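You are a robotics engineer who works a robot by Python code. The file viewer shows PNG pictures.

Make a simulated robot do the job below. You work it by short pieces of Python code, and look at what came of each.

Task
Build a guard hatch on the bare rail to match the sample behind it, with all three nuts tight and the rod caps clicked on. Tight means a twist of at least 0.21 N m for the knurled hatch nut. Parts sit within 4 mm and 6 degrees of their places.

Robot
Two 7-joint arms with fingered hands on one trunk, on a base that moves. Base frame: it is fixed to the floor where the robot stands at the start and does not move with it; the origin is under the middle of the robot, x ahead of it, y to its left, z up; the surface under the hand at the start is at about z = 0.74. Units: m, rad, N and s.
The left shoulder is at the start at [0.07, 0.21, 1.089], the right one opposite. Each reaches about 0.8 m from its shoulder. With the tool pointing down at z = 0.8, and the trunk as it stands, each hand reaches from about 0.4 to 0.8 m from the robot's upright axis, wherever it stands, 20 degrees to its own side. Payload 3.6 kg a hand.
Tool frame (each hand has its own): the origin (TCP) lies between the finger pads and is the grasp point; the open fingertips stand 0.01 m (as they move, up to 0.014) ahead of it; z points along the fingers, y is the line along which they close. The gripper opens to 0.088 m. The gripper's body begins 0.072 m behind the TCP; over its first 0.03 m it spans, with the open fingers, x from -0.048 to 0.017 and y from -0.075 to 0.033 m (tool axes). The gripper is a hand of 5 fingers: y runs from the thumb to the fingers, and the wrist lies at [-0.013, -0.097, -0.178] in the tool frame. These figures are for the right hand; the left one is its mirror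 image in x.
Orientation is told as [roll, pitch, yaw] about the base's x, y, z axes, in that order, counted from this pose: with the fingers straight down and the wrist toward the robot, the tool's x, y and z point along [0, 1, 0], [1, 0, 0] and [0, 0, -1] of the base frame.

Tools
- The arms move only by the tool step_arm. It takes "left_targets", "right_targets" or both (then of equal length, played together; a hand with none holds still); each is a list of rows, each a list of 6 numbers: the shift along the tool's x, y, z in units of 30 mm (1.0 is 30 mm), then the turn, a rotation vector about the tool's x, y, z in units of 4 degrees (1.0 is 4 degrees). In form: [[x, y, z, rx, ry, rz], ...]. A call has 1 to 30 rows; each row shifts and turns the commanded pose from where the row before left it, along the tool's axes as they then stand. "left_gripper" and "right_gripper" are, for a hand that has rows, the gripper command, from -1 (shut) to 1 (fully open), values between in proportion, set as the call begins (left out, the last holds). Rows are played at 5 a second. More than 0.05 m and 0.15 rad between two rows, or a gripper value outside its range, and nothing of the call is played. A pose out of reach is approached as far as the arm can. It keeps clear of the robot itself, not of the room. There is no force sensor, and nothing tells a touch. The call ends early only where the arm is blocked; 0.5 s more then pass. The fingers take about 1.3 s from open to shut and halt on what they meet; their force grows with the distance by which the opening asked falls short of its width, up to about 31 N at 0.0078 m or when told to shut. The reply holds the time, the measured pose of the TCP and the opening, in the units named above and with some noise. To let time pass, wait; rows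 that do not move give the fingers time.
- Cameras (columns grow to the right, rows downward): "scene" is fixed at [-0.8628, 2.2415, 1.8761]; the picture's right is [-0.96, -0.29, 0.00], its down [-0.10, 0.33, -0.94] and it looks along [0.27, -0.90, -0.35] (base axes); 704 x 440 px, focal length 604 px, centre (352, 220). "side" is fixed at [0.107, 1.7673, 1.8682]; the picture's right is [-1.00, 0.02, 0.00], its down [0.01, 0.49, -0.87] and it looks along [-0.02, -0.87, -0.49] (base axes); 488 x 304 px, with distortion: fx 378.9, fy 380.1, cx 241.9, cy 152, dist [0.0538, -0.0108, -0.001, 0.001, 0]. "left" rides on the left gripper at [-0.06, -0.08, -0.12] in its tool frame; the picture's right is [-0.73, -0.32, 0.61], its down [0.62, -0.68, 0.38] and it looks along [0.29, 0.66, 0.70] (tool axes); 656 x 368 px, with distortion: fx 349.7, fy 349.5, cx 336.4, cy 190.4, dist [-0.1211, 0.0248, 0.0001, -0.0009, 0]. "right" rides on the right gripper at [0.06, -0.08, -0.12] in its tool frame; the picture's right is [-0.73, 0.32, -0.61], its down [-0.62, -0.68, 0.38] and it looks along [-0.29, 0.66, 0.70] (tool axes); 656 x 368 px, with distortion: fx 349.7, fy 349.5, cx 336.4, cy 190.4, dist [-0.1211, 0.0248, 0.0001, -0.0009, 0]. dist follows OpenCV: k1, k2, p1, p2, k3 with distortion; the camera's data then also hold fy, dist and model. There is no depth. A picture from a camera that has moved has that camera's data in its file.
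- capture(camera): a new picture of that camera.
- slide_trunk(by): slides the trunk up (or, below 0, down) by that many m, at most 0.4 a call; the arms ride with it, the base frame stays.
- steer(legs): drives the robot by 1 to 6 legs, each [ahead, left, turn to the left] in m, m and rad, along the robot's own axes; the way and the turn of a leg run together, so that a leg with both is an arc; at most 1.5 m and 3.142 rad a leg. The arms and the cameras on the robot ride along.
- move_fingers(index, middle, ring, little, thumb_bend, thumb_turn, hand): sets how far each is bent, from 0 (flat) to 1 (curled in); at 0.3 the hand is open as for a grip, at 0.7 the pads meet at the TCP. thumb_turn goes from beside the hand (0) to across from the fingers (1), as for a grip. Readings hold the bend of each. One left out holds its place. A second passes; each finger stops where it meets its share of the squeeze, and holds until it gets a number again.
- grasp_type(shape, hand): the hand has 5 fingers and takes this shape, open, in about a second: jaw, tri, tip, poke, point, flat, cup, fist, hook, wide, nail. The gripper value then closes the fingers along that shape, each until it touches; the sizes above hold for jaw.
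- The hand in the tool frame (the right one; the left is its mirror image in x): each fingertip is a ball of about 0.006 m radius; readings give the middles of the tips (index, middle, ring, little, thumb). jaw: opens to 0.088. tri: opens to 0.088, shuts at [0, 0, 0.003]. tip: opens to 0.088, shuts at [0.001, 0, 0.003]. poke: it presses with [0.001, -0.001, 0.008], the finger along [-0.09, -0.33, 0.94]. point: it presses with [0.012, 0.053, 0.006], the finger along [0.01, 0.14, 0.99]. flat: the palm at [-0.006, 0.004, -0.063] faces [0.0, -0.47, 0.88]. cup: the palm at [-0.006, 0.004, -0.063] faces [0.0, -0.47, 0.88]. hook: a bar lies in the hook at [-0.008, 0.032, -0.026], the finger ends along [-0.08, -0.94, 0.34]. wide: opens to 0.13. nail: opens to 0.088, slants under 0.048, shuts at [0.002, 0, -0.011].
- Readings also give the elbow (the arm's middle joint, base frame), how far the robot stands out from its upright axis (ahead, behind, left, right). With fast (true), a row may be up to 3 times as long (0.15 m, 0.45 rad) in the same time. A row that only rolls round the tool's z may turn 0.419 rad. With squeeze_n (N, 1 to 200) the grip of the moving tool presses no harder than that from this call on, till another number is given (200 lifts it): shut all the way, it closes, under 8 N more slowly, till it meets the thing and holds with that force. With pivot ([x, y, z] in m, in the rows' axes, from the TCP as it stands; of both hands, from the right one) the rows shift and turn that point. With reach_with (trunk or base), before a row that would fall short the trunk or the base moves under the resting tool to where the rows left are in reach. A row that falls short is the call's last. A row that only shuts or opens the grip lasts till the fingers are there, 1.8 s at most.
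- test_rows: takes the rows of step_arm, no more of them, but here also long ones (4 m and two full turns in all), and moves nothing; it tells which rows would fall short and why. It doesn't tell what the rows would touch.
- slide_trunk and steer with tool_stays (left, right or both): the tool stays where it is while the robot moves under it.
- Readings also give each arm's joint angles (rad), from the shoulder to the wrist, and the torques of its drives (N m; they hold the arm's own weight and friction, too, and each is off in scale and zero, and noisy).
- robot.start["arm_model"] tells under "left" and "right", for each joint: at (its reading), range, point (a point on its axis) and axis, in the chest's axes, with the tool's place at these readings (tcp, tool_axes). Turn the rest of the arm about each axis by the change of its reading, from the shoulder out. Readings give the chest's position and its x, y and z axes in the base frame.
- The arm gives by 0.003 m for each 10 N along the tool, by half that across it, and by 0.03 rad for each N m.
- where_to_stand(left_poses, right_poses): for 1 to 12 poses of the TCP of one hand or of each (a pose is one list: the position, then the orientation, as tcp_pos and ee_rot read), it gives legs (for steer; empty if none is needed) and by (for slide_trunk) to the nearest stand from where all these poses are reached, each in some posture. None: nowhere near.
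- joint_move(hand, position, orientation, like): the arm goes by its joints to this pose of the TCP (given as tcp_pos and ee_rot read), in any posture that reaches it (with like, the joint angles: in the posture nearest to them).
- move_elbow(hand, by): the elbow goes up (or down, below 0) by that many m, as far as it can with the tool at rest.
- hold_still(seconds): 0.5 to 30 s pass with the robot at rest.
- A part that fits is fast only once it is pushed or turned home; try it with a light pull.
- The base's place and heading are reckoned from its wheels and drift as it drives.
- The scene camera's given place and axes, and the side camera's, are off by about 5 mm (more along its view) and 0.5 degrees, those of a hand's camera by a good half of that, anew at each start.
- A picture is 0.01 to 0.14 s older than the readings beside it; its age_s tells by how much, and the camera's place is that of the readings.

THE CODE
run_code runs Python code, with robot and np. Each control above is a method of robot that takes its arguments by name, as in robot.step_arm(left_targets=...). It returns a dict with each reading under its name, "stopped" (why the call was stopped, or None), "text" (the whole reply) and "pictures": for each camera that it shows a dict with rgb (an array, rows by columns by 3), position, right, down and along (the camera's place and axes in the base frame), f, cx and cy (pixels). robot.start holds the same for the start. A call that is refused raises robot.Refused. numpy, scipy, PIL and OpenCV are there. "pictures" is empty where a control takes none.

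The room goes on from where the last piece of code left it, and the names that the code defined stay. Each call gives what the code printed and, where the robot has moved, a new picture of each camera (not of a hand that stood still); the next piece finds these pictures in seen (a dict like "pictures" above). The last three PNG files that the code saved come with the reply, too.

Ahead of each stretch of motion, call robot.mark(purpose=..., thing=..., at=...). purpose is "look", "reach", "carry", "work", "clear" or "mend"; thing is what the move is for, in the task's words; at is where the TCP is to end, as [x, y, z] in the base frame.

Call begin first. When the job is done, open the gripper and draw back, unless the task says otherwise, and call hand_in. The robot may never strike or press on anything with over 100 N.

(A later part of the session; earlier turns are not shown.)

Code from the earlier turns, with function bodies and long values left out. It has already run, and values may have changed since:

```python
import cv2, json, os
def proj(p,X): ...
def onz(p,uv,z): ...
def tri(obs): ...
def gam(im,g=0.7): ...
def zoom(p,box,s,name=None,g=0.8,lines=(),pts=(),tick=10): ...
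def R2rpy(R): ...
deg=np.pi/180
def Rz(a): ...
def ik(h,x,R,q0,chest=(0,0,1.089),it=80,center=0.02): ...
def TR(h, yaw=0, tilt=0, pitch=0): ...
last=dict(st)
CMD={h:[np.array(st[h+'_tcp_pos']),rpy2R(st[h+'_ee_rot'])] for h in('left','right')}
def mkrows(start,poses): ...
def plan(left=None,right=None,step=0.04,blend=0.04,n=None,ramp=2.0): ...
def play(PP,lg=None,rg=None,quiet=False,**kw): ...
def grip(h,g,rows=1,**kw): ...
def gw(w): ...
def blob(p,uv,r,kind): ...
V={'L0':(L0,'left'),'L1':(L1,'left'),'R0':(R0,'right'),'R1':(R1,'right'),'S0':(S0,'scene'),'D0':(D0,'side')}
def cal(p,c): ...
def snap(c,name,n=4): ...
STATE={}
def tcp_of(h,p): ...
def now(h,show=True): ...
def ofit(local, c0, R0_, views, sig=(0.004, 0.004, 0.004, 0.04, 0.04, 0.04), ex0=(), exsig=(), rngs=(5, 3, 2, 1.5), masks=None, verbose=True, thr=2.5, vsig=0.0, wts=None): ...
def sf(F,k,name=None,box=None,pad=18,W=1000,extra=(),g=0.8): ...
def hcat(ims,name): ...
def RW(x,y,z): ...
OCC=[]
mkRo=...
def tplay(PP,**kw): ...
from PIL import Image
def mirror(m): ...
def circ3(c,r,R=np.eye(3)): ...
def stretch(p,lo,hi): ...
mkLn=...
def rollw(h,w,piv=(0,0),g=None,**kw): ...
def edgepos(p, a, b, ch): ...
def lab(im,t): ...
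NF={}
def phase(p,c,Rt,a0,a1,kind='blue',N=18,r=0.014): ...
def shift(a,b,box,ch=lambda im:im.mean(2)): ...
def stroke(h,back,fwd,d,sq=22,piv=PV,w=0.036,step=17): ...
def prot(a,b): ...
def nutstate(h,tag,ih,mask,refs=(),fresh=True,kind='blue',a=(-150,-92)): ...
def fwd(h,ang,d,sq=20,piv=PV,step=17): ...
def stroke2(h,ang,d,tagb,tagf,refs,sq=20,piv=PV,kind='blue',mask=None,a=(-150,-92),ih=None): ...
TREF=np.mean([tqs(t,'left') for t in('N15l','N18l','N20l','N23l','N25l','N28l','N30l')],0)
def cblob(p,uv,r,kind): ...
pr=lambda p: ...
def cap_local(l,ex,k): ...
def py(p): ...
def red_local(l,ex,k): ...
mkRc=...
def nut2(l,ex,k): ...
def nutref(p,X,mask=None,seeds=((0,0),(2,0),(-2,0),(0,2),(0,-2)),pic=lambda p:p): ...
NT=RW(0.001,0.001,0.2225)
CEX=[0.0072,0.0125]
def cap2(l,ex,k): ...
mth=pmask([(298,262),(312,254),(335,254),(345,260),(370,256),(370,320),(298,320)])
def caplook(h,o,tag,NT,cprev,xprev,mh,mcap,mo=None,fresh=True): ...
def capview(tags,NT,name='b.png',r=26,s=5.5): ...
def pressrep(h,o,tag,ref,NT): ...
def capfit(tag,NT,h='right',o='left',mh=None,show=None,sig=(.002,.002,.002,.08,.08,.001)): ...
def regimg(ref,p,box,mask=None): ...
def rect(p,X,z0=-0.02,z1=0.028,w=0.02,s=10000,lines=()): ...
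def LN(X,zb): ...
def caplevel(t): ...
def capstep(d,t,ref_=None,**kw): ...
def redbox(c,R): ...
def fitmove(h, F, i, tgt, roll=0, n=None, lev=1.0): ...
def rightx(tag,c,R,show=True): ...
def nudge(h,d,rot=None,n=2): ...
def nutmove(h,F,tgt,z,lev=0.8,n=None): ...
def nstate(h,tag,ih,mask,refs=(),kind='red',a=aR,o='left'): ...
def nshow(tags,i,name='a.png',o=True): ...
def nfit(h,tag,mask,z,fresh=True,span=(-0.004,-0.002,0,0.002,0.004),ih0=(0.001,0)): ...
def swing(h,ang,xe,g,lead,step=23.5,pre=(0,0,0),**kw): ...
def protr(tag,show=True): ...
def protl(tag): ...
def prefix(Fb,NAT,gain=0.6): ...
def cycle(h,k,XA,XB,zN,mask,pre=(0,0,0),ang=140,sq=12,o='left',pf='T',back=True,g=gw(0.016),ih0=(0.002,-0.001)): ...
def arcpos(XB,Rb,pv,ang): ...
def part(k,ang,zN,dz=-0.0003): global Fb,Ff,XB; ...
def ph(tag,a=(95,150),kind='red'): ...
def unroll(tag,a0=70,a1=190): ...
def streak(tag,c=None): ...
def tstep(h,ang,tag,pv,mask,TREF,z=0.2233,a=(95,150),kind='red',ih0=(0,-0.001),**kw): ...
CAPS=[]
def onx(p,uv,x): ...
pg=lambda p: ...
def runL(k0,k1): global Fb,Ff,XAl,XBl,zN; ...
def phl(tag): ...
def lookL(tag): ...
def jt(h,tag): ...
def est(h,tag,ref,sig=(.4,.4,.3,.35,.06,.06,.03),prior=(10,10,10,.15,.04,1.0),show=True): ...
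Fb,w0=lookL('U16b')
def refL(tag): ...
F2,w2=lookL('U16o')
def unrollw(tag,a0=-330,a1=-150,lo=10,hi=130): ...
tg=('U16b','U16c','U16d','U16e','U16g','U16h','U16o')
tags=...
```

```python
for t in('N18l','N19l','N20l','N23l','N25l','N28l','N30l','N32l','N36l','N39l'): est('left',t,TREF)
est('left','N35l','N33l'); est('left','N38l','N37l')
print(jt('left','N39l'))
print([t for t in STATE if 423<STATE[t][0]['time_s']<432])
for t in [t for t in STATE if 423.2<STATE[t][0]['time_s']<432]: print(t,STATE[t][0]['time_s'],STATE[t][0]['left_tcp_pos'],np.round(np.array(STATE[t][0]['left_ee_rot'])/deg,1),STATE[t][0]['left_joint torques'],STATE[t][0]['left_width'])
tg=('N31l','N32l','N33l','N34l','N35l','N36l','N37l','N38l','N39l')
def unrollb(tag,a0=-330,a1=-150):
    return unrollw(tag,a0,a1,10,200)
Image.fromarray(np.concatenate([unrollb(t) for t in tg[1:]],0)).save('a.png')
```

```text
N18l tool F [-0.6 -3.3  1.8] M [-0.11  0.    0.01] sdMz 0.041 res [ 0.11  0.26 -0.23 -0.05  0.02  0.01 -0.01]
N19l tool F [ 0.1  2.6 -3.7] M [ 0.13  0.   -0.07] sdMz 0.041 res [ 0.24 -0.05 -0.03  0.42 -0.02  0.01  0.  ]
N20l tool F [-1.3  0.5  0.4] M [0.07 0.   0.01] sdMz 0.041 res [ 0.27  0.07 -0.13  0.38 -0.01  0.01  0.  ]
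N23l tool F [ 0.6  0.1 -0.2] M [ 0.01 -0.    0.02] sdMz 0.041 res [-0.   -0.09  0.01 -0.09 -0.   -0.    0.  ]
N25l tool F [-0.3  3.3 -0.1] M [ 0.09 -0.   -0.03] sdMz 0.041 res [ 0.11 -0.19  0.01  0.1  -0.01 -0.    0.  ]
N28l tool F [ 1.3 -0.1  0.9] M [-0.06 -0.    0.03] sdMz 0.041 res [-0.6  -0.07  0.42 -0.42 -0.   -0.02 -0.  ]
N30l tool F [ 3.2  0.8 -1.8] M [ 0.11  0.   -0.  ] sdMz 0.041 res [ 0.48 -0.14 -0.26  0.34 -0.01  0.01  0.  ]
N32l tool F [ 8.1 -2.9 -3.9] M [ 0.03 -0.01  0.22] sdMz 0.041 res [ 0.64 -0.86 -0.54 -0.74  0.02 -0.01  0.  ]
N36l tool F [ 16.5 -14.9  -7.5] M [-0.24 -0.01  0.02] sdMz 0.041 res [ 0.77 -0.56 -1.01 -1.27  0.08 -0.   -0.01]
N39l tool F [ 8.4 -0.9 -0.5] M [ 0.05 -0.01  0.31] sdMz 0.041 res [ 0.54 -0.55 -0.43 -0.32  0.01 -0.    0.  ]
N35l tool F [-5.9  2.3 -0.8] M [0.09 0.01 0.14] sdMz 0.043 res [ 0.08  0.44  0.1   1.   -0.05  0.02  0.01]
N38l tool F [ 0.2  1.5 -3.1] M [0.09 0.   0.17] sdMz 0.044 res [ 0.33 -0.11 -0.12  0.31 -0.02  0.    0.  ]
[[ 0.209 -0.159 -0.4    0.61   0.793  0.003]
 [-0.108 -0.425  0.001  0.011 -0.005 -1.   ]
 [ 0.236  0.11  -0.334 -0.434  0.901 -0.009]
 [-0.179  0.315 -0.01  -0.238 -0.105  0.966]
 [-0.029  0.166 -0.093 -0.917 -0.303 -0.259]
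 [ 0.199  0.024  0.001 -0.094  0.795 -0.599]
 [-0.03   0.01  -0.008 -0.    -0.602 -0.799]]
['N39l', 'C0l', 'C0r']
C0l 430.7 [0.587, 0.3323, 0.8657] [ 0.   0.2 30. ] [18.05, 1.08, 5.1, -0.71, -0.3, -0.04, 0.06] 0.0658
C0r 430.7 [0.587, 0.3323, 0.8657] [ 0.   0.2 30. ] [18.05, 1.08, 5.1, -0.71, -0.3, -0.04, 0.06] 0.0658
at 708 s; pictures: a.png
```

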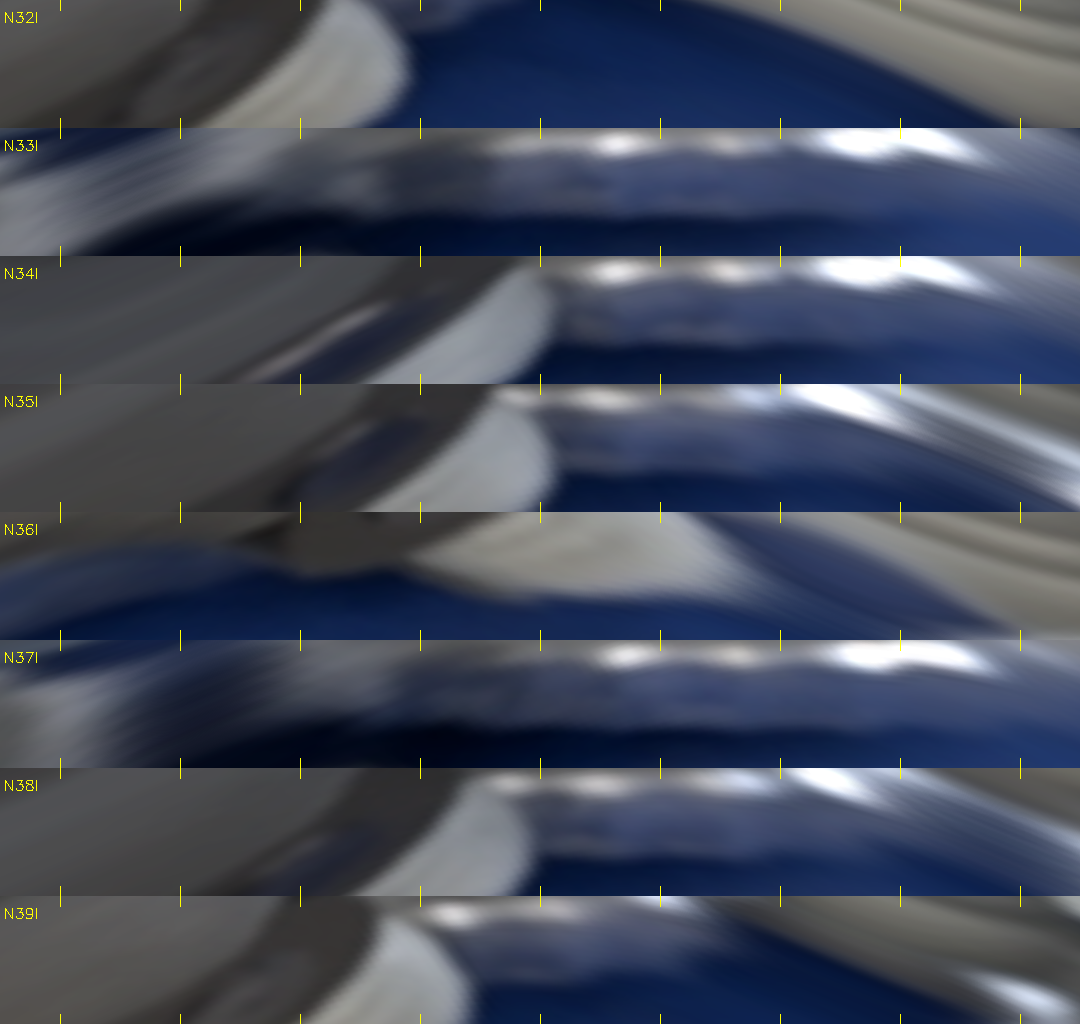

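```python
for t,mk in(('C6r',mkRc),('C7r',mkRc),('C16r',mkRo),('C17r',None),('C19r',None),('C23r',None),('C36r',mkRo),('C24r',None)):
    p=cal(*V[t]); OCC[:]=[]; q,F_=nutref(p,NT,mk); az=np.arctan2(*(p['position']-F_['c'])[[1,0]])/deg
    o=[]
    for a in((-28,28),(-20,30),(-30,15)):
        p_=phase(p,F_['c'],np.eye(3),az+a[0],az+a[1],kind='blue'); o.append('%.1f (%.2f/%.2f)'%p_[:3])
    print(t,round(az),o)
F_=nfit('left','N39l',mkLn,0.2225,fresh=False,span=(-0.003,-0.001,0.001,0.003),ih0=(0.001,0.001))
```

```text
nut ref: score 49 camera shift mm [-1.1 -0.1 -0.5]
C6r 146 ['12.1 (0.30/0.07)', '11.9 (0.34/0.07)', '12.2 (0.33/0.07)']
  nut ref: score 22 camera shift mm [-1.8 -0.1 -1. ]
C7r 145 ['16.4 (0.24/0.07)', '16.5 (0.26/0.07)', '16.4 (0.22/0.07)']
  nut ref: score 28 camera shift mm [-1.5  0.1 -0.8]
C16r 145 ['17.7 (0.28/0.07)', '17.7 (0.27/0.06)', '17.6 (0.24/0.04)']
  nut ref: score 37 camera shift mm [-1.1 -0.9 -0.3]
C17r 144 ['16.4 (0.21/0.08)', '16.6 (0.21/0.09)', '16.1 (0.22/0.06)']
  nut ref: score 32 camera shift mm [ 1.  -0.2  0.6]
C19r 145 ['nan (nan/nan)', 'nan (nan/nan)', 'nan (nan/nan)']
  nut ref: score 32 camera shift mm [-0.9  0.7 -0.8]
C23r 145 ['17.4 (0.23/0.08)', '17.5 (0.25/0.08)', '16.9 (0.25/0.09)']
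  nut ref: score 30 camera shift mm [-0.7  1.3 -0.7]
C36r 146 ['9.7 (0.23/0.09)', '9.6 (0.19/0.09)', '9.7 (0.27/0.08)']
  nut ref: score 26 camera shift mm [ 1.4 -0.3  1. ]
C24r 144 ['nan (nan/nan)', 'nan (nan/nan)', 'nan (nan/nan)']
N39l sc 37 in hand [ 3.1 -0.6 -2.2] rail [  0.1   0.5 222.6] tips [[-7.0, 14.1, 2.6], [7.3, 17.0, 3.4], [-6.0, -13.5, 2.2]] tq [24.24, -0.8, 7.58, -1.72, -0.15, 1.2, -0.46]
at 708 s; pictures: none, as the robot has not moved
```

```python
import inspect
ps=snap('scene','sA',n=10); pd=snap('side','dA',n=10); pl=snap('left','lA',n=4); pr_=snap('right','rA',n=4)
ims=[]
for p in (ps,pd):
    u=proj(p,np.array([0.45,0.1,0.88]))[0]; ims.append(zoom(p,(u[0]-90,u[1]-80,u[0]+90,u[1]+70),4.5,pts=CAPS))
hcat(ims,'a.png'); hcat([gam(pl['rgb'],0.8),gam(pr_['rgb'],0.8)],'b.png')
print(last['text'][-1800:])
```

```text
time_s: 707.6
left_tcp_pos: [0.4794, 0.151, 1.0095]
left_ee_rot: [0.001, -0.003, -2.294]
left_width: 0.0376
left_shape: tri
left_bend: [0.53, 0.54, 0.95, 0.96, 0.52, 1.0]
left_fingertips: [[-0.0067, 0.0242, 0.0029], [0.0074, 0.0239, 0.0036], [0.0212, -0.0063, -0.0456], [0.0301, -0.0069, -0.0518], [-0.0007, -0.0261, 0.0023]]
left_joint angles: [1.618, 0.761, -1.908, 1.442, 2.307, -1.372, -1.806]
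left_joint torques: [19.19, -0.24, 5.85, -0.45, 0.4, -0.18, 0.02]
left_elbow: [0.3092, 0.3636, 1.2719]
right_tcp_pos: [0.4691, -0.0528, 1.0823]
right_ee_rot: [-0.002, 0.003, 1.251]
right_width: 0.0436
right_shape: tri
right_bend: [0.5, 0.5, 0.95, 0.96, 0.51, 1.0]
right_fingertips: [[0.0067, 0.0281, 0.0029], [-0.0066, 0.028, 0.0032], [-0.0213, -0.0057, -0.0474], [-0.0297, -0.0063, -0.0523], [-0.0001, -0.0284, 0.0017]]
right_joint angles: [1.958, 0.588, -2.065, 1.934, 1.803, -0.567, -0.028]
right_joint torques: [8.38, -0.35, 7.48, -1.28, 0.08, 0.36, 0.02]
right_elbow: [0.3287, -0.398, 1.3606]
left joints allow a turn about the tool's z of: [0.524, -1.222]
trunk travel left (down, up): [-0.803, 0.137]
robot x, y, heading: [0.0018, -0.0406, 0.007]
stands out: [0.61, 0.267, 0.476, 0.431]
chest position: [0.0064, -0.0404, 1.2691]
chest axes: [[1.0, 0.008, -0.003], [-0.008, 1.0, 0.0], [0.003, 0.0, 1.0]]
at 708 s; pictures: a.png, b.png
```

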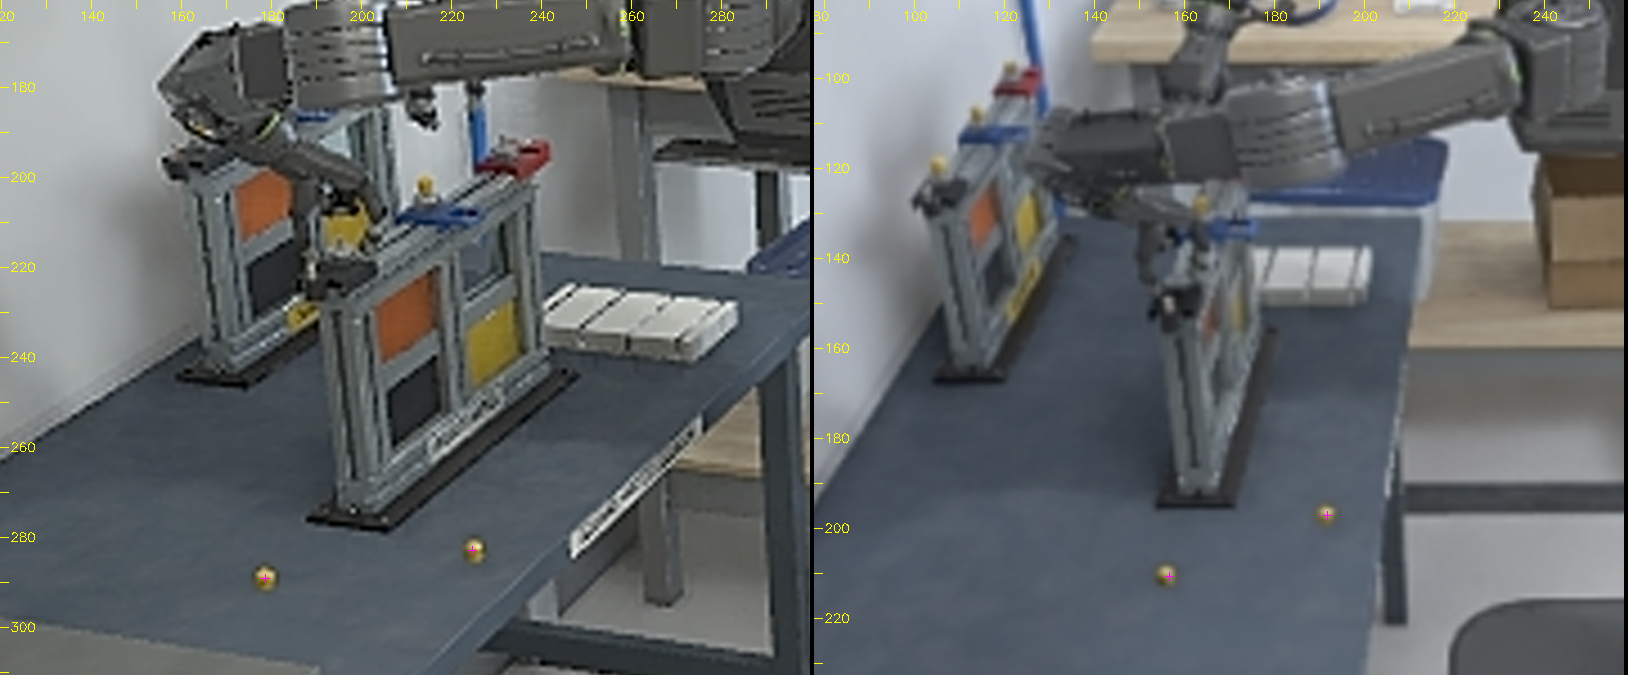

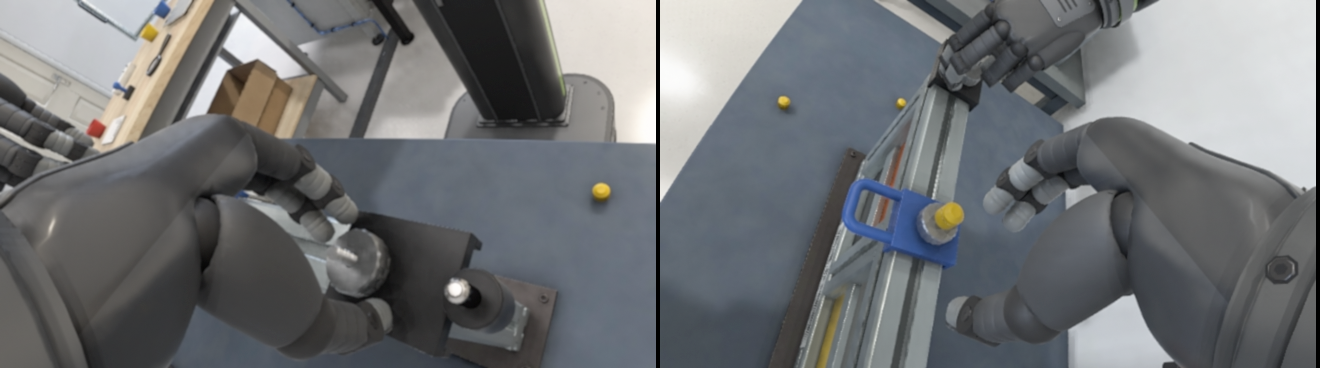

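```python
for i,C in enumerate(CAPS):
    obs=[]
    for nm,p,r in(('s',ps,5),('d',pd,4),('l',pl,14),('r',pr_,10)):
        u=proj(p,C)[0]; H,W=p['rgb'].shape[:2]
        if not(10<u[0]<W-10 and 10<u[1]<H-10): continue
        b=blob(p,u,r,'yellow'); print(i,nm,np.round(u,1),b,np.round(onz(p,b,0.7495),4)); obs.append((p,b))
    print(tri(obs))
print([k for k in STATE][-120:])
```

```text
0 s [224.5 282.9] [225.   282.97] [0.327 0.216 0.75 ]
0 d [191.5 197.1] [191.29 196.91] [0.331 0.214 0.75 ]
0 l [602.2 192. ] [600.95 191.71] [0.329 0.215 0.75 ]
0 r [122.  102.1] [123.2  102.25] [0.331 0.217 0.75 ]
(array([0.329, 0.215, 0.75 ]), [array([-0.5, -0.2]), array([0.2, 0.1]), array([0.2, 0.3]), array([-1.2,  0.2])])
1 s [178.5 289. ] [178.5  289.13] [0.483 0.321 0.75 ]
1 d [156.5 210.5] [155.76 210.33] [0.488 0.319 0.75 ]
1 r [238.4 102.5] [240.42 103.16] [0.488 0.321 0.75 ]
(array([0.487, 0.319, 0.75 ]), [array([-0.5, -0.3]), array([0.2, 0.1]), array([-0.7,  0.3])])
['T8f', 'T8fo', 'T9b', 'T9f', 'T9fo', 'T10b', 'T10f', 'T10fo', 'T11b', 'T11f', 'T11fo', 'T12b', 'T12f', 'T12fo', 'T13b', 'T13f', 'T13fo', 'T14b', 'T14f', 'T14fo', 'T15b', 'T15f', 'T15fo', 'T16b', 'T16f', 'T16fo', 'T17a', 'T17b', 'T18b', 'T18bo', 'T18c', 'T18d', 'T18e', 'T18g', 'T19f', 'T19o', 'M1l', 'M1r', 'M2l', 'M3l', 'M4l', 'M4r', 'M5l', 'M5r', 'M6l', 'M6r', 'M7l', 'M8l', 'M8r', 'M9l', 'U1f', 'U1fo', 'U2b', 'U2bo', 'U2f', 'U2fo', 'U3b', 'U3bo', 'U3f', 'U3fo', 'U4b', 'U4bo', 'U4f', 'U4fo', 'U5b', 'U5bo', 'U5f', 'U5fo', 'U6b', 'U6bo', 'U6f', 'U6fo', 'U7b', 'U7bo', 'U7f', 'U7fo', 'U8b', 'U8bo', 'U8f', 'U8fo', 'U9b', 'U9bo', 'U9f', 'U9fo', 'U10b', 'U10bo', 'U10f', 'U10fo', 'U11b', 'U11bo', 'U11f', 'U11fo', 'U12b', 'U12bo', 'U12f', 'U12fo', 'U13b', 'U13bo', 'U13c', 'U13d', 'U13e', 'U13g', 'U14b', 'U14bo', 'U14f', 'U14o',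 'U15b', 'U15f', 'U15o', 'U16b', 'U16c', 'U16d', 'U16e', 'U16g', 'U16h', 'U16o', 'sA', 'dA', 'lA', 'rA']
at 708 s; pictures: none, as the robot has not moved
```

```python
CAPS=[np.array([0.3297,0.2157,0.7495]),np.array([0.4868,0.3198,0.7495])]
h='left'; base=np.array(last['robot x, y, heading']); zt=last['chest position'][2]
def chain(h,poses,q=None):
    q=np.array(last[h+'_joint angles']) if q is None else q; Q=Rz(-base[2])
    for i,(x,R) in enumerate(poses):
        q,e,m,P=ik(h,Q@(np.array(x)-[base[0],base[1],0]),Q@R,q,np.array([0.005,0,zt]),it=40)
        if i%3==0 or i==len(poses)-1: print(i,np.round(x,3),'err',round(e,4),'marg',round(m.min(),2),m.argmin()+1,np.round(q,2))
    return q
for C,yw in((CAPS[0],-30),(CAPS[0],-45),(CAPS[1],-40)):
    x0,R0=CMD[h]
    W=[(x0+[0,0,0.065],R0),(np.array([0.40,0.225,1.075]),TR(h,-70)) if C is CAPS[0] else (np.array([0.46,0.27,1.08]),TR(h,-80)),(np.r_[C[:2]+[0,0.01],0.93],TR(h,yw)),(np.r_[C[:2],0.80],TR(h,yw)),(np.r_[C[:2],0.754],TR(h,yw))]
    PP=plan(left=W); print(len(PP[h])); chain(h,PP[h])
    print(robot.test_rows(left_targets=mkrows(CMD[h],PP[h]))['text'][:300])
print([k for k in STATE if k[0] in 'NS'][-200:])
```

```text
23
0 [0.477 0.151 1.019] err 0.0 marg 0.06 6 [ 1.67  0.77 -1.97  1.47  2.35 -1.35 -1.8 ]
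3 [0.465 0.162 1.074] err 0.0 marg 0.07 6 [ 1.79  0.89 -1.95  1.6   2.37 -1.34 -1.6 ]
6 [0.44  0.187 1.074] err 0.0 marg 0.22 6 [ 1.71  1.14 -1.81  1.83  2.22 -1.2  -1.25]
9 [0.414 0.212 1.075] err 0.0 marg 0.34 6 [ 1.59  1.37 -1.65  2.03  2.04 -1.07 -0.89]
12 [0.384 0.225 1.041] err 0.0 marg 0.27 4 [ 1.34  1.56 -1.53  2.24  1.75 -0.84 -0.5 ]
15 [0.348 0.226 0.967] err 0.0 marg 0.12 4 [ 0.98  1.63 -1.53  2.39  1.02 -0.55  0.25]
18 [0.33  0.221 0.871] err 0.0 marg 0.24 4 [ 0.64  1.46 -1.53  2.28  0.2  -0.52  0.99]
21 [0.33  0.216 0.764] err 0.0 marg 0.58 4 [ 0.34  1.21 -1.39  1.94 -0.1  -0.42  1.15]
22 [0.33  0.216 0.754] err 0.0 marg 0.61 4 [ 0.31  1.18 -1.36  1.9  -0.11 -0.4   1.14]
every row is in reach
left fingertips at the last pose, as now bent (base frame): [[0.349, 0.2, 0.749], [0.356, 0.212, 0.75], [0.337, 0.239, 0.799], [0.341, 0.247, 0.805], [0.309, 0.23, 0.751]]
21
0 [0.477 0.151 1.019] err 0.0 marg 0.06 6 [ 1.67  0.77 -1.97  1.47  2.35 -1.35 -1.8 ]
3 [0.465 0.162 1.074] err 0.0 marg 0.07 6 [ 1.79  0.9  -1.95  1.61  2.37 -1.34 -1.6 ]
6 [0.439 0.187 1.074] err 0.0 marg 0.22 6 [ 1.71  1.15 -1.8   1.83  2.21 -1.19 -1.24]
9 [0.413 0.212 1.075] err 0.0 marg 0.35 6 [ 1.58  1.38 -1.64  2.04  2.03 -1.06 -0.88]
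12 [0.374 0.225 1.021] err 0.0 marg 0.26 4 [ 1.29  1.58 -1.55  2.26  1.71 -0.78 -0.51]
15 [0.331 0.224 0.912] err 0.0 marg 0.21 4 [ 0.84  1.56 -1.58  2.3   0.88 -0.41  0.21]
18 [0.33  0.216 0.794] err 0.0 marg 0.53 4 [ 0.48  1.29 -1.46  1.98  0.4  -0.27  0.52]
20 [0.33  0.216 0.754] err 0.0 marg 0.67 4 [ 0.38  1.19 -1.4   1.84  0.36 -0.22  0.51]
every row is in reach
left fingertips at the last pose, as now bent (base frame): [[0.344, 0.196, 0.749], [0.354, 0.206, 0.751], [0.343, 0.237, 0.8], [0.349, 0.244, 0.806], [0.314, 0.236, 0.751]]
22
0 [0.477 0.151 1.018] err 0.0 marg 0.06 6 [ 1.67  0.77 -1.97  1.47  2.35 -1.35 -1.8 ]
3 [0.474 0.171 1.075] err 0.0 marg 0.05 6 [ 1.81  0.88 -1.98  1.55  2.39 -1.37 -1.66]
6 [0.467 0.218 1.077] err 0.0 marg 0.13 6 [ 1.75  1.1  -1.85  1.65  2.28 -1.28 -1.39]
9 [0.462 0.264 1.077] err 0.0 marg 0.23 6 [ 1.66  1.3  -1.72  1.73  2.16 -1.18 -1.14]
12 [0.472 0.296 1.015] err 0.0 marg 0.49 6 [ 1.36  1.37 -1.57  1.74  2.01 -0.93 -0.94]
15 [0.485 0.325 0.938] err 0.0 marg 0.77 6 [ 1.05  1.35 -1.45  1.67  1.83 -0.64 -0.68]
18 [0.487 0.322 0.83 ] err 0.0 marg 0.93 6 [ 0.72  1.17 -1.3   1.44  1.82 -0.48 -0.79]
21 [0.487 0.32  0.754] err 0.0 marg 0.9 6 [ 0.48  0.95 -1.02  1.16  1.83 -0.52 -1.04]
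every row is in reach
left fingertips at the last pose, as now bent (base frame): [[0.504, 0.3, 0.75], [0.513, 0.311, 0.751], [0.499, 0.341, 0.8], [0.504, 0.349, 0.806], [0.47, 0.337, 0.752]]
['S1', 'S2', 'N0r', 'N1l', 'N1r', 'N2l', 'N3l', 'N4l', 'N4r', 'N5l', 'N5r', 'N6l', 'N6r', 'N7l', 'N7r', 'N8l', 'N8r', 'N9l', 'N9r', 'N10l', 'N10r', 'N11l', 'N11r', 'N12l', 'N12r', 'N13l', 'N13r', 'N14l', 'N14r', 'N15l', 'N15r', 'N16l', 'N16r', 'N17l', 'N17r', 'N18l', 'N19l', 'N20l', 'N21l', 'N22l', 'N22r', 'N23l', 'N24l', 'N24r', 'N25l', 'N26l', 'N27l', 'N28l', 'N29l', 'N30l', 'N31l', 'N32l', 'N33l', 'N34l', 'N35l', 'N36l', 'N36r', 'N37l', 'N38l', 'N39l', 'S30r', 'S30l', 'N2r', 'N3r']
at 708 s; pictures: scene, side
```

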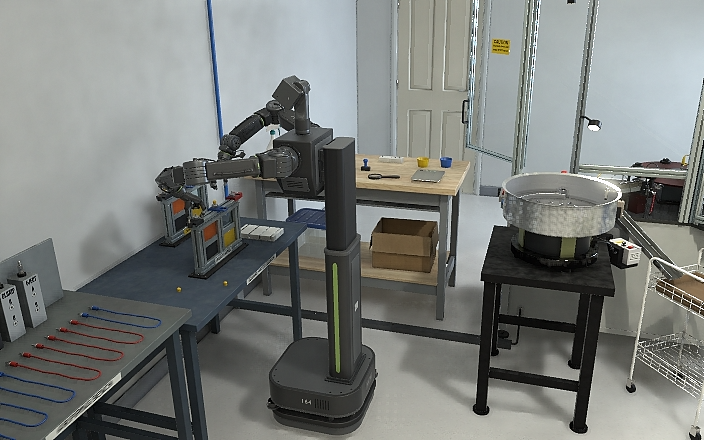

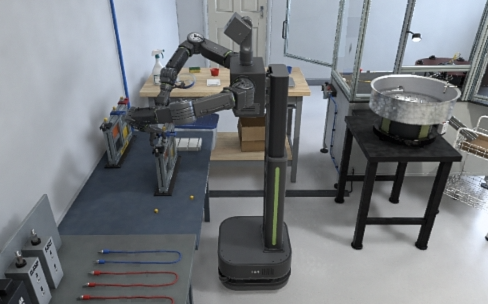

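```python
C=CAPS[1]; yw=-50; x0,R0=CMD['left']
W=[(x0+[0,0,0.068],R0),(np.array([0.475,0.295,1.075]),TR('left',-85)),(np.r_[C[:2]+[-0.001,0.003],0.94],TR('left',yw)),(np.r_[C[:2]+[-0.001,0],0.785],TR('left',yw))]
PP=plan(left=W,blend=0.035)
print(np.round([p[0] for p in PP['left']],3))
robot.mark(purpose='reach',thing='rod cap',at=[float(C[0]),float(C[1]),0.754])
tplay(PP)
now('left'); p=snap('left','K1l',n=8); q=snap('right','K1r',n=8); s_=snap('scene','K1s',n=8)
u=proj(p,C)[0]; print(u)
hcat([zoom(p,(u[0]-110,u[1]-110,u[0]+110,u[1]+110),3,pts=[C])],'a.png')
```

```text
[[0.477 0.151 1.018]
 [0.477 0.151 1.047]
 [0.477 0.158 1.072]
 [0.477 0.176 1.076]
 [0.476 0.197 1.076]
 [0.476 0.218 1.076]
 [0.476 0.239 1.076]
 [0.475 0.26  1.075]
 [0.475 0.28  1.075]
 [0.476 0.295 1.065]
 [0.478 0.302 1.041]
 [0.48  0.307 1.016]
 [0.482 0.312 0.99 ]
 [0.484 0.318 0.964]
 [0.485 0.322 0.936]
 [0.486 0.322 0.9  ]
 [0.486 0.321 0.862]
 [0.486 0.321 0.823]
 [0.486 0.32  0.795]
 [0.486 0.32  0.785]]
t 712.7 chest [0.0062, -0.0401, 1.2673]
left pos [0.489 0.319 0.783] rpy [  0.2  -0.3 -50.3] w 0.0372 | meas-cmd mm [ 3.  -1.  -1.7] deg [-0.07 -0.36 -0.31] q [0.988, 1.028, -1.758, 1.201, 2.48, -0.466, -1.468] elb [0.2196, 0.417, 1.1608]
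left cam-implied [0.487 0.318 0.784] -cmd mm [ 1.6 -2.1 -0.5] deg [-0.18 -0.25 -0.22]
[387.015 282.327]
at 713 s; pictures: scene, left, side, a.png
```

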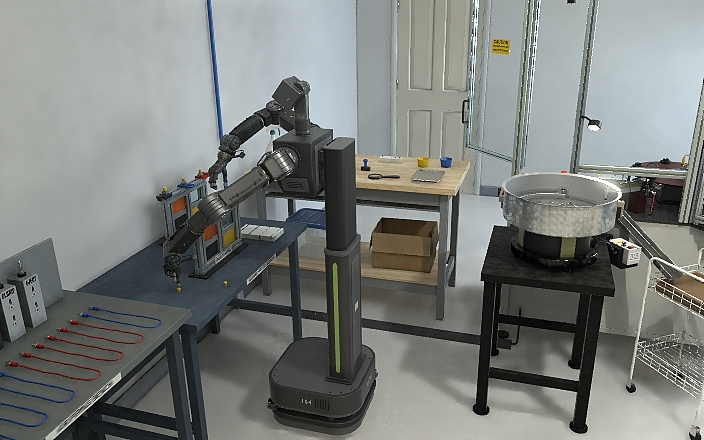

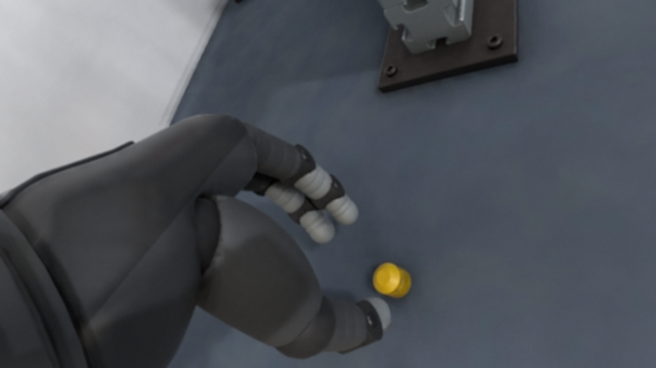

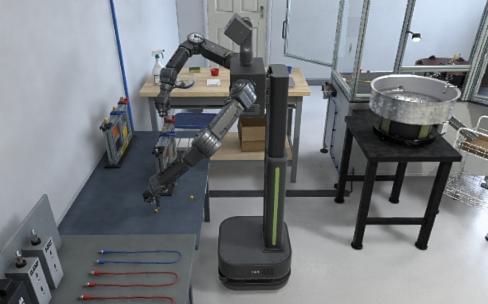

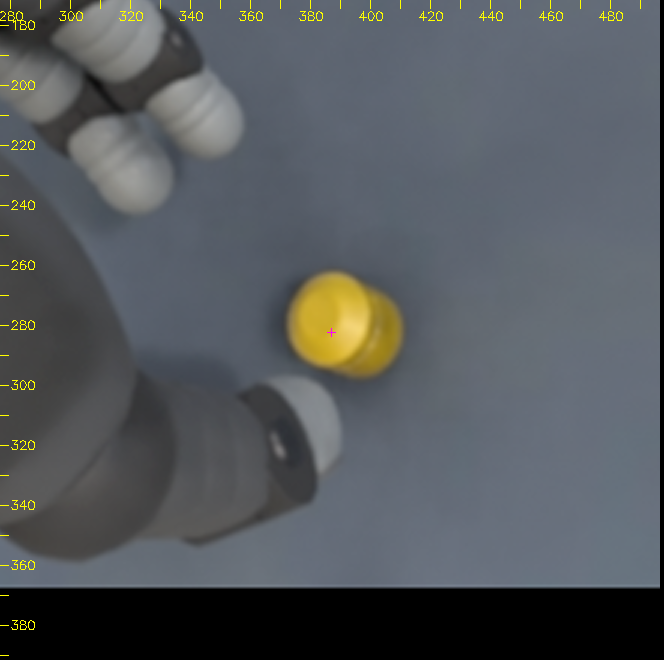

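```python
print(CEX); OCC[:]=[]
for z0 in (0.7405,0.7418,0.743):
    c0=onz(p,[396,282],z0+0.001); c0[2]=z0
    F=ofit(cap2,c0,np.eye(3),[py(p)],masks=[None],sig=(.002,.002,.00001,.001,.001,.001),rngs=(3,2,1.5),thr=1.5)
    print(z0,np.round(F['c']*1e3,1))
    b=blob(s_,proj(s_,C)[0],5,'yellow'); print(tri([(s_,b),(p,proj(p,F['c']+[0,0,0.0075])[0])])[0]*1e3)
hcat([sf(F,0,W=500)],'a.png')
print([k for k in STATE if k[0] in 'CKQ'])
```

```text
[0.0072, 0.0125]
c [0.486 0.318 0.74 ] rot deg [ 0. -0.  0.] ex [] | sd mm [0.18 0.15 0.01] deg [0.06 0.06 0.06] [] [(42, 0.19)] 
0.7405 [485.9 318.1 740.5]
[485.738 318.096 748.314]
c [0.485 0.318 0.742] rot deg [-0. -0.  0.] ex [] | sd mm [0.19 0.15 0.01] deg [0.06 0.06 0.06] [] [(42, 0.15)] 
0.7418 [485.2 318.2 741.8]
[485.783 318.074 748.31 ]
c [0.485 0.318 0.743] rot deg [-0. -0.  0.] ex [] | sd mm [0.2  0.15 0.01] deg [0.06 0.06 0.06] [] [(42, 0.19)] 
0.743 [484.5 318.4 743. ]
[485.804 318.064 748.307]
['C0l', 'C0r', 'C1l', 'C1r', 'C2l', 'C2r', 'C3l', 'C3r', 'C4l', 'C4r', 'C5l', 'C5r', 'C6l', 'C6r', 'C7r', 'C7l', 'C8r', 'C8l', 'C9r', 'C9l', 'C10r', 'C10l', 'C11r', 'C11l', 'C12r', 'C12l', 'C13r', 'C13l', 'C14r', 'C14l', 'C15r', 'C15l', 'C16r', 'C16l', 'C17r', 'C17l', 'C18r', 'C18l', 'C19r', 'C19l', 'C20r', 'C20l', 'C21r', 'C21l', 'C22r', 'C22l', 'C23r', 'C23l', 'C24r', 'C24l', 'C25r', 'C25l', 'C26r', 'C26l', 'C27r', 'C27l', 'C28r', 'C28l', 'C29r', 'C29l', 'C30r', 'C30l', 'C31r', 'C31l', 'C32r', 'C32l', 'C33r', 'C33l', 'C34r', 'C34l', 'C35r', 'C35l', 'C36r', 'C36l', 'K1l', 'K1r', 'K1s']
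at 713 s; pictures: a.png
```

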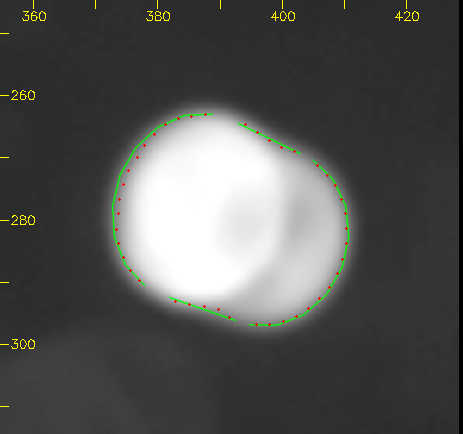

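```python
for i in list(range(0,8))+list(range(28,37)):
    t=f'C{i}r'; L,Cm=STATE[t]; x,R=tcp_of('right',V[t][0]); print(t,L['time_s'],'cmd',np.round(Cm['right'][0]*1e3,1),'cam',np.round(x*1e3,1),'w',L['right_width'],np.round(np.array(L['right_fingertips'])[[0,1,4]]*1e3,1).tolist())
print(NT)
ims=[]
for t in ('C1r','C2r','C3r','C4r'):
    pp=cal(*V[t]); ims.append(zoom(pp,(240,190,400,350),2.5))
hcat(ims,'a.png')
```

```text
C0r 430.7 cmd [ 485. -318. 1000.] cam [ 487.9 -316.6 1000.3] w 0.0323 [[7.0, 23.2, 2.5], [-7.2, 23.4, 4.5], [0.3, -23.0, 3.0]]
C1r 433.0 cmd [ 702.6 -187.1 1000.9] cam [ 702.5 -187.2 1000.8] w 0.0323 [[7.0, 23.2, 2.5], [-7.2, 23.4, 4.5], [0.3, -23.0, 3.0]]
C2r 435.0 cmd [ 705.9 -187.8  783. ] cam [ 703.1 -186.7  783.1] w 0.0324 [[7.0, 23.2, 2.5], [-7.2, 23.4, 4.5], [0.3, -23.3, 3.0]]
C3r 436.6 cmd [ 710.1 -189.   752.8] cam [ 710.3 -188.7  751.8] w 0.0324 [[7.0, 23.2, 2.5], [-7.2, 23.4, 4.5], [0.3, -23.3, 3.0]]
C4r 440.2 cmd [ 710.1 -189.   752.8] cam [ 710.3 -188.8  751.7] w 0.0074 [[8.3, 10.6, 3.2], [-7.9, 7.6, 2.7], [0.1, -8.8, 2.1]]
C5r 445.3 cmd [ 683.  123. 1075.] cam [ 682.3  126.2 1076.8] w 0.008 [[7.2, 11.1, 3.2], [-7.1, 8.3, 2.9], [1.5, -10.4, 2.4]]
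C6r 447.5 cmd [ 464.3   -0.8 1078.1] cam [ 464.3   -0.8 1078. ] w 0.0087 [[7.2, 11.1, 3.2], [-7.7, 6.6, 2.8], [-0.6, -10.6, 2.8]]
C7r 449.0 cmd [ 475.7   -6.7 1040.2] cam [ 478.7   -6.8 1038.8] w 0.0069 [[8.4, 10.7, 3.9], [-6.4, 7.8, 3.2], [-0.4, -10.1, 2.3]]
C28r 475.9 cmd [ 475.    -6.2 1030. ] cam [ 479.2   -6.9 1029.9] w 0.0059 [[8.4, 7.2, 3.7], [-7.3, 8.7, 2.2], [0.0, -10.3, 1.7]]
C29r 476.6 cmd [ 475.    -6.2 1025. ] cam [ 478.8   -6.5 1025.5] w 0.0059 [[8.4, 7.2, 3.7], [-7.2, 8.3, 2.8], [0.0, -10.3, 1.7]]
C30r 477.2 cmd [ 475.    -6.2 1023. ] cam [ 477.1   -7.3 1024.2] w 0.006 [[6.8, 7.3, 3.5], [-6.5, 8.0, 2.3], [0.0, -10.3, 1.7]]
C31r 477.8 cmd [ 475.    -6.2 1021. ] cam [ 478.4   -6.  1023.6] w 0.0063 [[6.8, 7.3, 3.5], [-6.5, 8.0, 2.3], [0.0, -10.3, 1.7]]
C32r 478.5 cmd [ 475.    -6.2 1019. ] cam [ 478.5   -6.1 1022. ] w 0.0064 [[6.8, 7.3, 3.5], [-6.5, 8.0, 2.3], [0.0, -10.3, 1.7]]
C33r 479.4 cmd [ 475.    -6.2 1024. ] cam [ 478.    -6.7 1024.2] w 0.0054 [[7.9, 7.0, 4.3], [-6.8, 8.5, 3.2], [0.0, -11.6, 1.6]]
C34r 480.3 cmd [ 475.    -6.2 1027. ] cam [ 478.7   -5.9 1026. ] w 0.0054 [[8.4, 8.1, 4.2], [-6.8, 8.5, 3.2], [0.0, -11.6, 1.6]]
C35r 480.9 cmd [ 475.    -6.2 1029.5] cam [ 479.2   -6.8 1026.4] w 0.0054 [[8.4, 8.1, 4.2], [-6.9, 9.9, 2.9], [-0.4, -12.3, 2.9]]
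C36r 482.7 cmd [ 475.    -9.2 1063.5] cam [ 478.5  -10.5 1061.5] w 0.0446 [[6.9, 28.1, 4.3], [-7.6, 29.0, 2.8], [-0.9, -29.2, 3.4]]
[ 0.477 -0.006  1.011]
at 713 s; pictures: a.png
```

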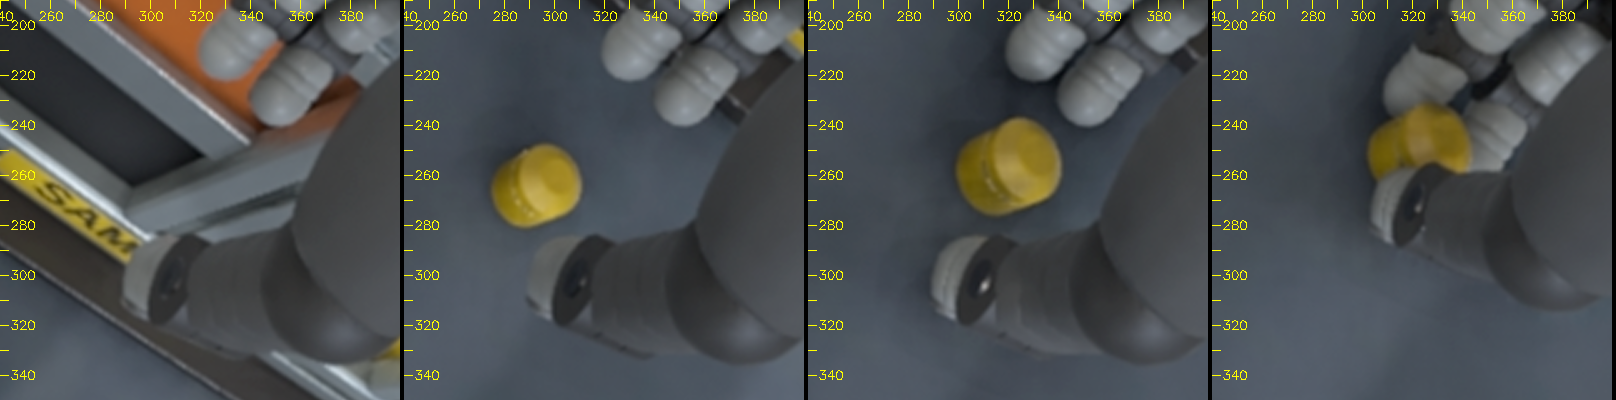

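```python
capc=np.array([0.4857,0.3181,0.7412]); x0,R0=CMD['left']
xe=np.array([0.4845,0.3198,0.7528])
play(plan(left=[(xe,R0)],n=4),lg=gw(0.026),squeeze_n=8)
x,R=now('left'); p=snap('left','K2l',n=8)
F=ofit(cap2,capc,np.eye(3),[py(p)],masks=[None],sig=(.002,.002,.0003,.001,.001,.001),rngs=(3,2,1.5),thr=1.5)
print('cap in tool',R.T@(F['c']-x)*1e3,last['left_fingertips'])
u=proj(p,capc)[0]; hcat([zoom(p,(u[0]-80,u[1]-80,u[0]+80,u[1]+80),3.5,lines=[circ3(F['c'],0.0072)])],'a.png')
```

```text
t 714.1 chest [0.0062, -0.0402, 1.268]
left pos [0.488 0.32  0.752] rpy [  0.    0.1 -50.2] w 0.0261 | meas-cmd mm [ 3.7  0.3 -0.9] deg [ 0.09  0.07 -0.25] q [0.852, 0.942, -1.621, 1.045, 2.478, -0.513, -1.546] elb [0.22, 0.4029, 1.1337]
left cam-implied [0.488 0.321 0.752] -cmd mm [ 3.1  1.1 -0.7] deg [ 0.13  0.03 -0.43]
c [0.486 0.319 0.741] rot deg [ 0. -0.  0.] ex [] | sd mm [0.28 0.15 0.29] deg [0.06 0.06 0.06] [] [(42, 0.27)] 
cap in tool [-2.534  0.172 10.877] [[-0.0062, 0.0198, 0.0031], [0.0083, 0.019, 0.0034], [0.0212, -0.0063, -0.0456], [0.0312, -0.0068, -0.051], [0.0009, -0.0197, 0.0028]]
at 714 s; pictures: scene, left, side, a.png
```

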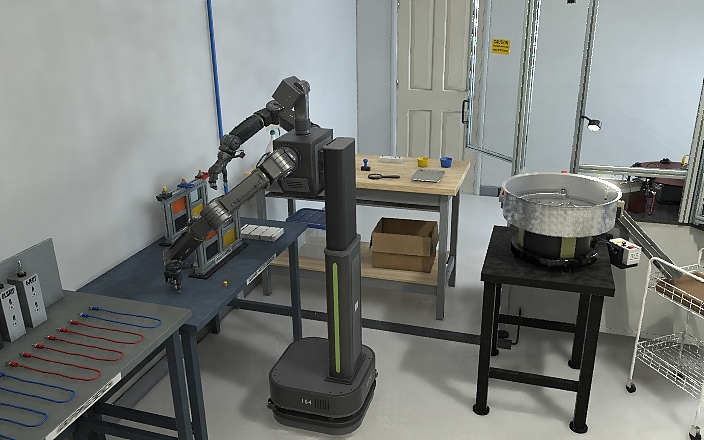

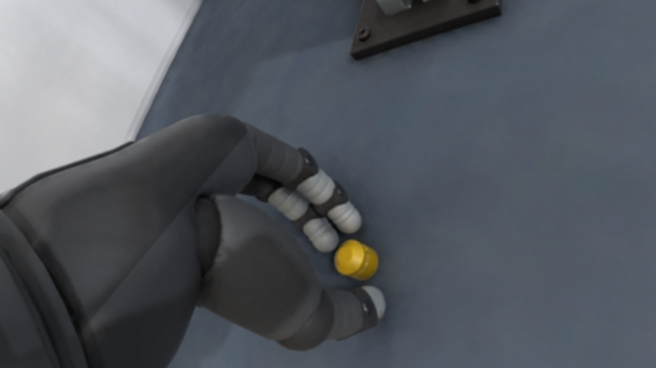

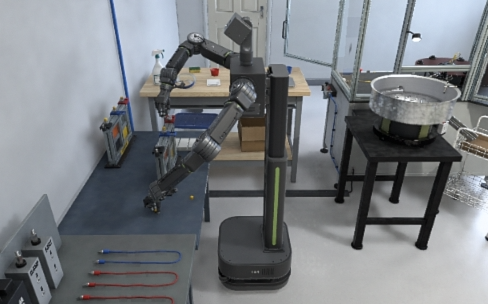

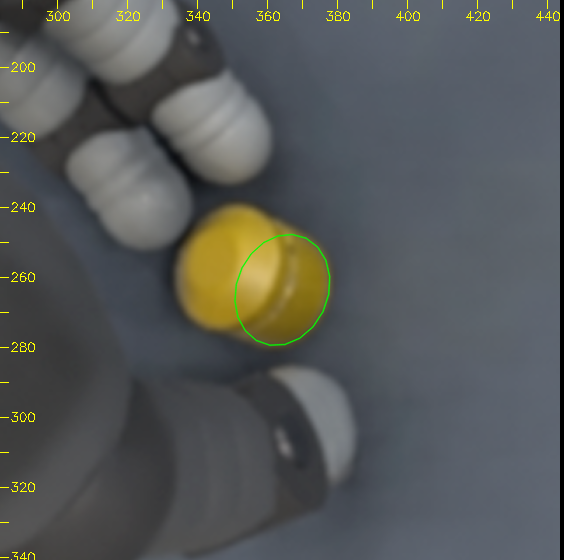

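```python
nudge('left',CMD['left'][1]@[-2.5,0,0],n=1)
x,R=now('left'); print('cap in tool',R.T@(F['c']-x)*1e3)
if abs((R.T@(F['c']-x))[0])<0.002:
    grip('left',-1,squeeze_n=8)
x,R=now('left'); p=snap('left','K3l',n=8); print(last['left_fingertips'],last['left_width'])
u=proj(p,capc)[0]; hcat([zoom(p,(u[0]-80,u[1]-80,u[0]+80,u[1]+80),3.5)],'a.png')
```

```text
t 714.5 chest [0.0061, -0.0402, 1.268]
left pos [0.487 0.319 0.753] rpy [  0.1   0.1 -50.2] w 0.0256 | meas-cmd mm [ 4.8  0.4 -0.1] deg [ 0.16 -0.01 -0.25] q [0.853, 0.951, -1.628, 1.07, 2.471, -0.497, -1.534] elb [0.2219, 0.4039, 1.1347]
left cam-implied [0.485 0.319 0.752] -cmd mm [ 2.7  0.5 -0.6] deg [ 0.13  0.05 -0.25]
cap in tool [ 0.593 -0.069 11.046]
t 715.9 chest [0.0061, -0.0402, 1.268]
left pos [0.487 0.319 0.753] rpy [  0.1   0.1 -50.2] w 0.0061 | meas-cmd mm [4.6 0.4 0. ] deg [ 0.16 -0.01 -0.25] q [0.855, 0.951, -1.628, 1.07, 2.47, -0.497, -1.534] elb [0.2219, 0.4039, 1.1347]
left cam-implied [0.485 0.319 0.752] -cmd mm [ 2.5  0.5 -0.5] deg [ 0.14  0.07 -0.29]
[[-0.0073, 0.0077, 0.0047], [0.0078, 0.0111, 0.0039], [0.0212, -0.0063, -0.0456], [0.0312, -0.0075, -0.0518], [-0.0007, -0.012, 0.0034]] 0.0061
at 716 s; pictures: scene, left, side, a.png
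```

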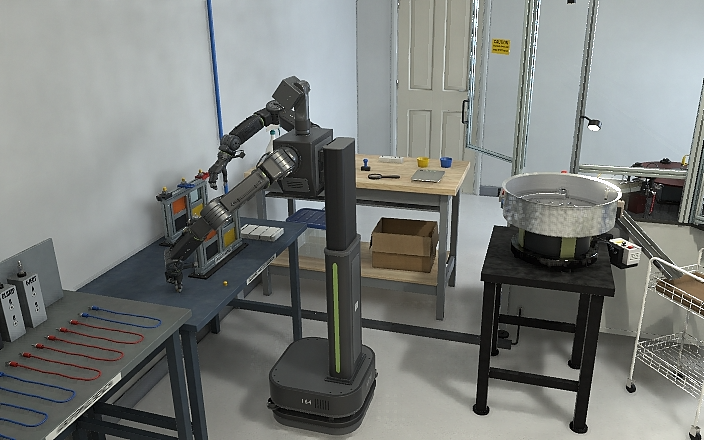

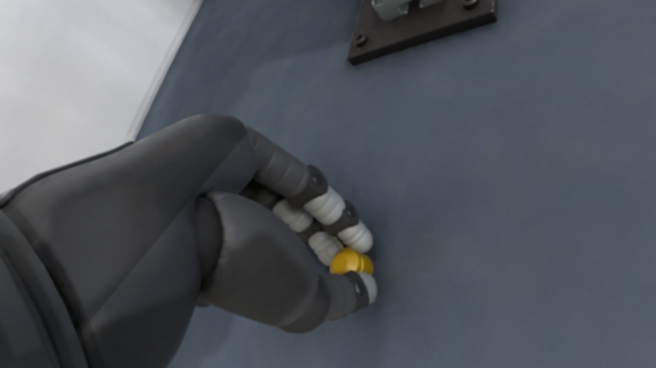

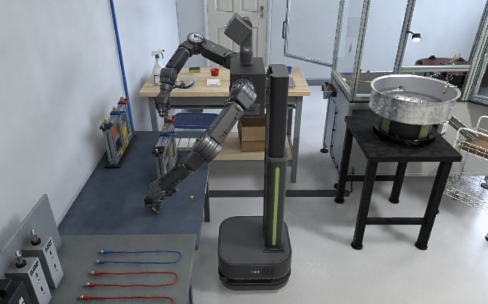

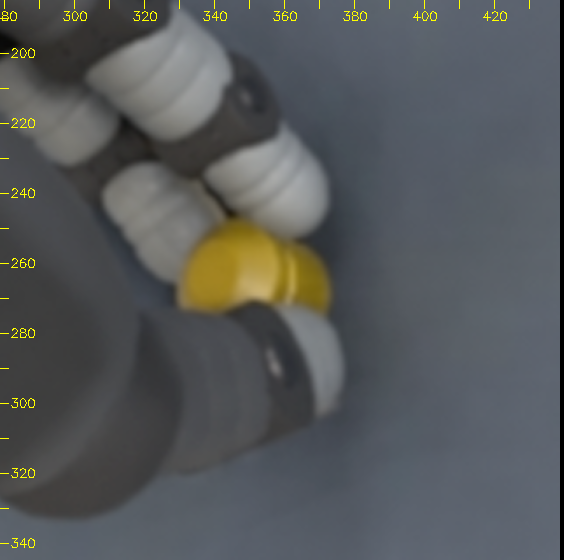

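```python
mL=mirror(mth)
# thumb mask for this grip
mcapL=np.zeros((368,656),np.uint8); cv2.fillPoly(mcapL,[np.array([[300,268],[322,269],[340,269],[356,267],[372,269],[384,280],[384,330],[300,330]])],1)
print(mth.dtype,mth.max(),mth[285,325],mth[100,100])
F=ofit(cap2,capc,np.eye(3),[py(p)],masks=[mcapL],sig=(.002,.002,.0003,.03,.03,.001),rngs=(3,2,1.5),thr=1.5)
cin=R.T@(F['c']-x); print('cap in tool',cin*1e3); hcat([sf(F,0,W=400)],'b.png')
NTL=RW(0.001,0.160,0.2228); print(NTL)
Rg=TR('left',-60); xg=NTL+[0,0,0.024]-Rg@cin-np.array([0.002,0,-0.001]); print(xg)
x0,R0=CMD['left']
W=[(x0+[0,0,0.06],R0),(np.array([0.484,0.315,0.96]),R0),(np.array([0.478,0.285,1.078]),TR('left',-56)),(np.r_[xg[:2],1.078],Rg),(xg,Rg)]
PP=plan(left=W,blend=0.04)
print(np.round([p_[0] for p_ in PP['left']],3))
print(robot.test_rows(left_targets=mkrows(CMD['left'],PP['left']))['text'][:200])
```

```text
uint8 1 1 0
c [0.486 0.319 0.741] rot deg [ 0.02 -0.07 -0.  ] ex [] | sd mm [0.66 1.09 0.3 ] deg [1.71 1.71 0.06] [] [(7, 0.49)] 
cap in tool [ 0.452  0.685 11.113]
[0.478 0.153 1.011]
[0.475 0.153 1.047]
[[0.483 0.318 0.762]
 [0.483 0.318 0.791]
 [0.483 0.318 0.828]
 [0.483 0.317 0.866]
 [0.483 0.316 0.904]
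 [0.484 0.315 0.942]
 [0.483 0.31  0.979]
 [0.481 0.301 1.016]
 [0.479 0.291 1.051]
 [0.478 0.27  1.073]
 [0.477 0.236 1.078]
 [0.476 0.198 1.078]
 [0.475 0.162 1.077]
 [0.475 0.153 1.057]
 [0.475 0.153 1.047]]
every row is in reach
left fingertips at the last pose, as now bent (base frame): [[0.473, 0.144, 1.043], [0.488, 0.148, 1.044], [0.492, 0.17, 1.094], [0.5, 0.176, 1.1], [0.471, 0.165, 1.044]]
at 716 s; pictures: scene, side, b.png
```

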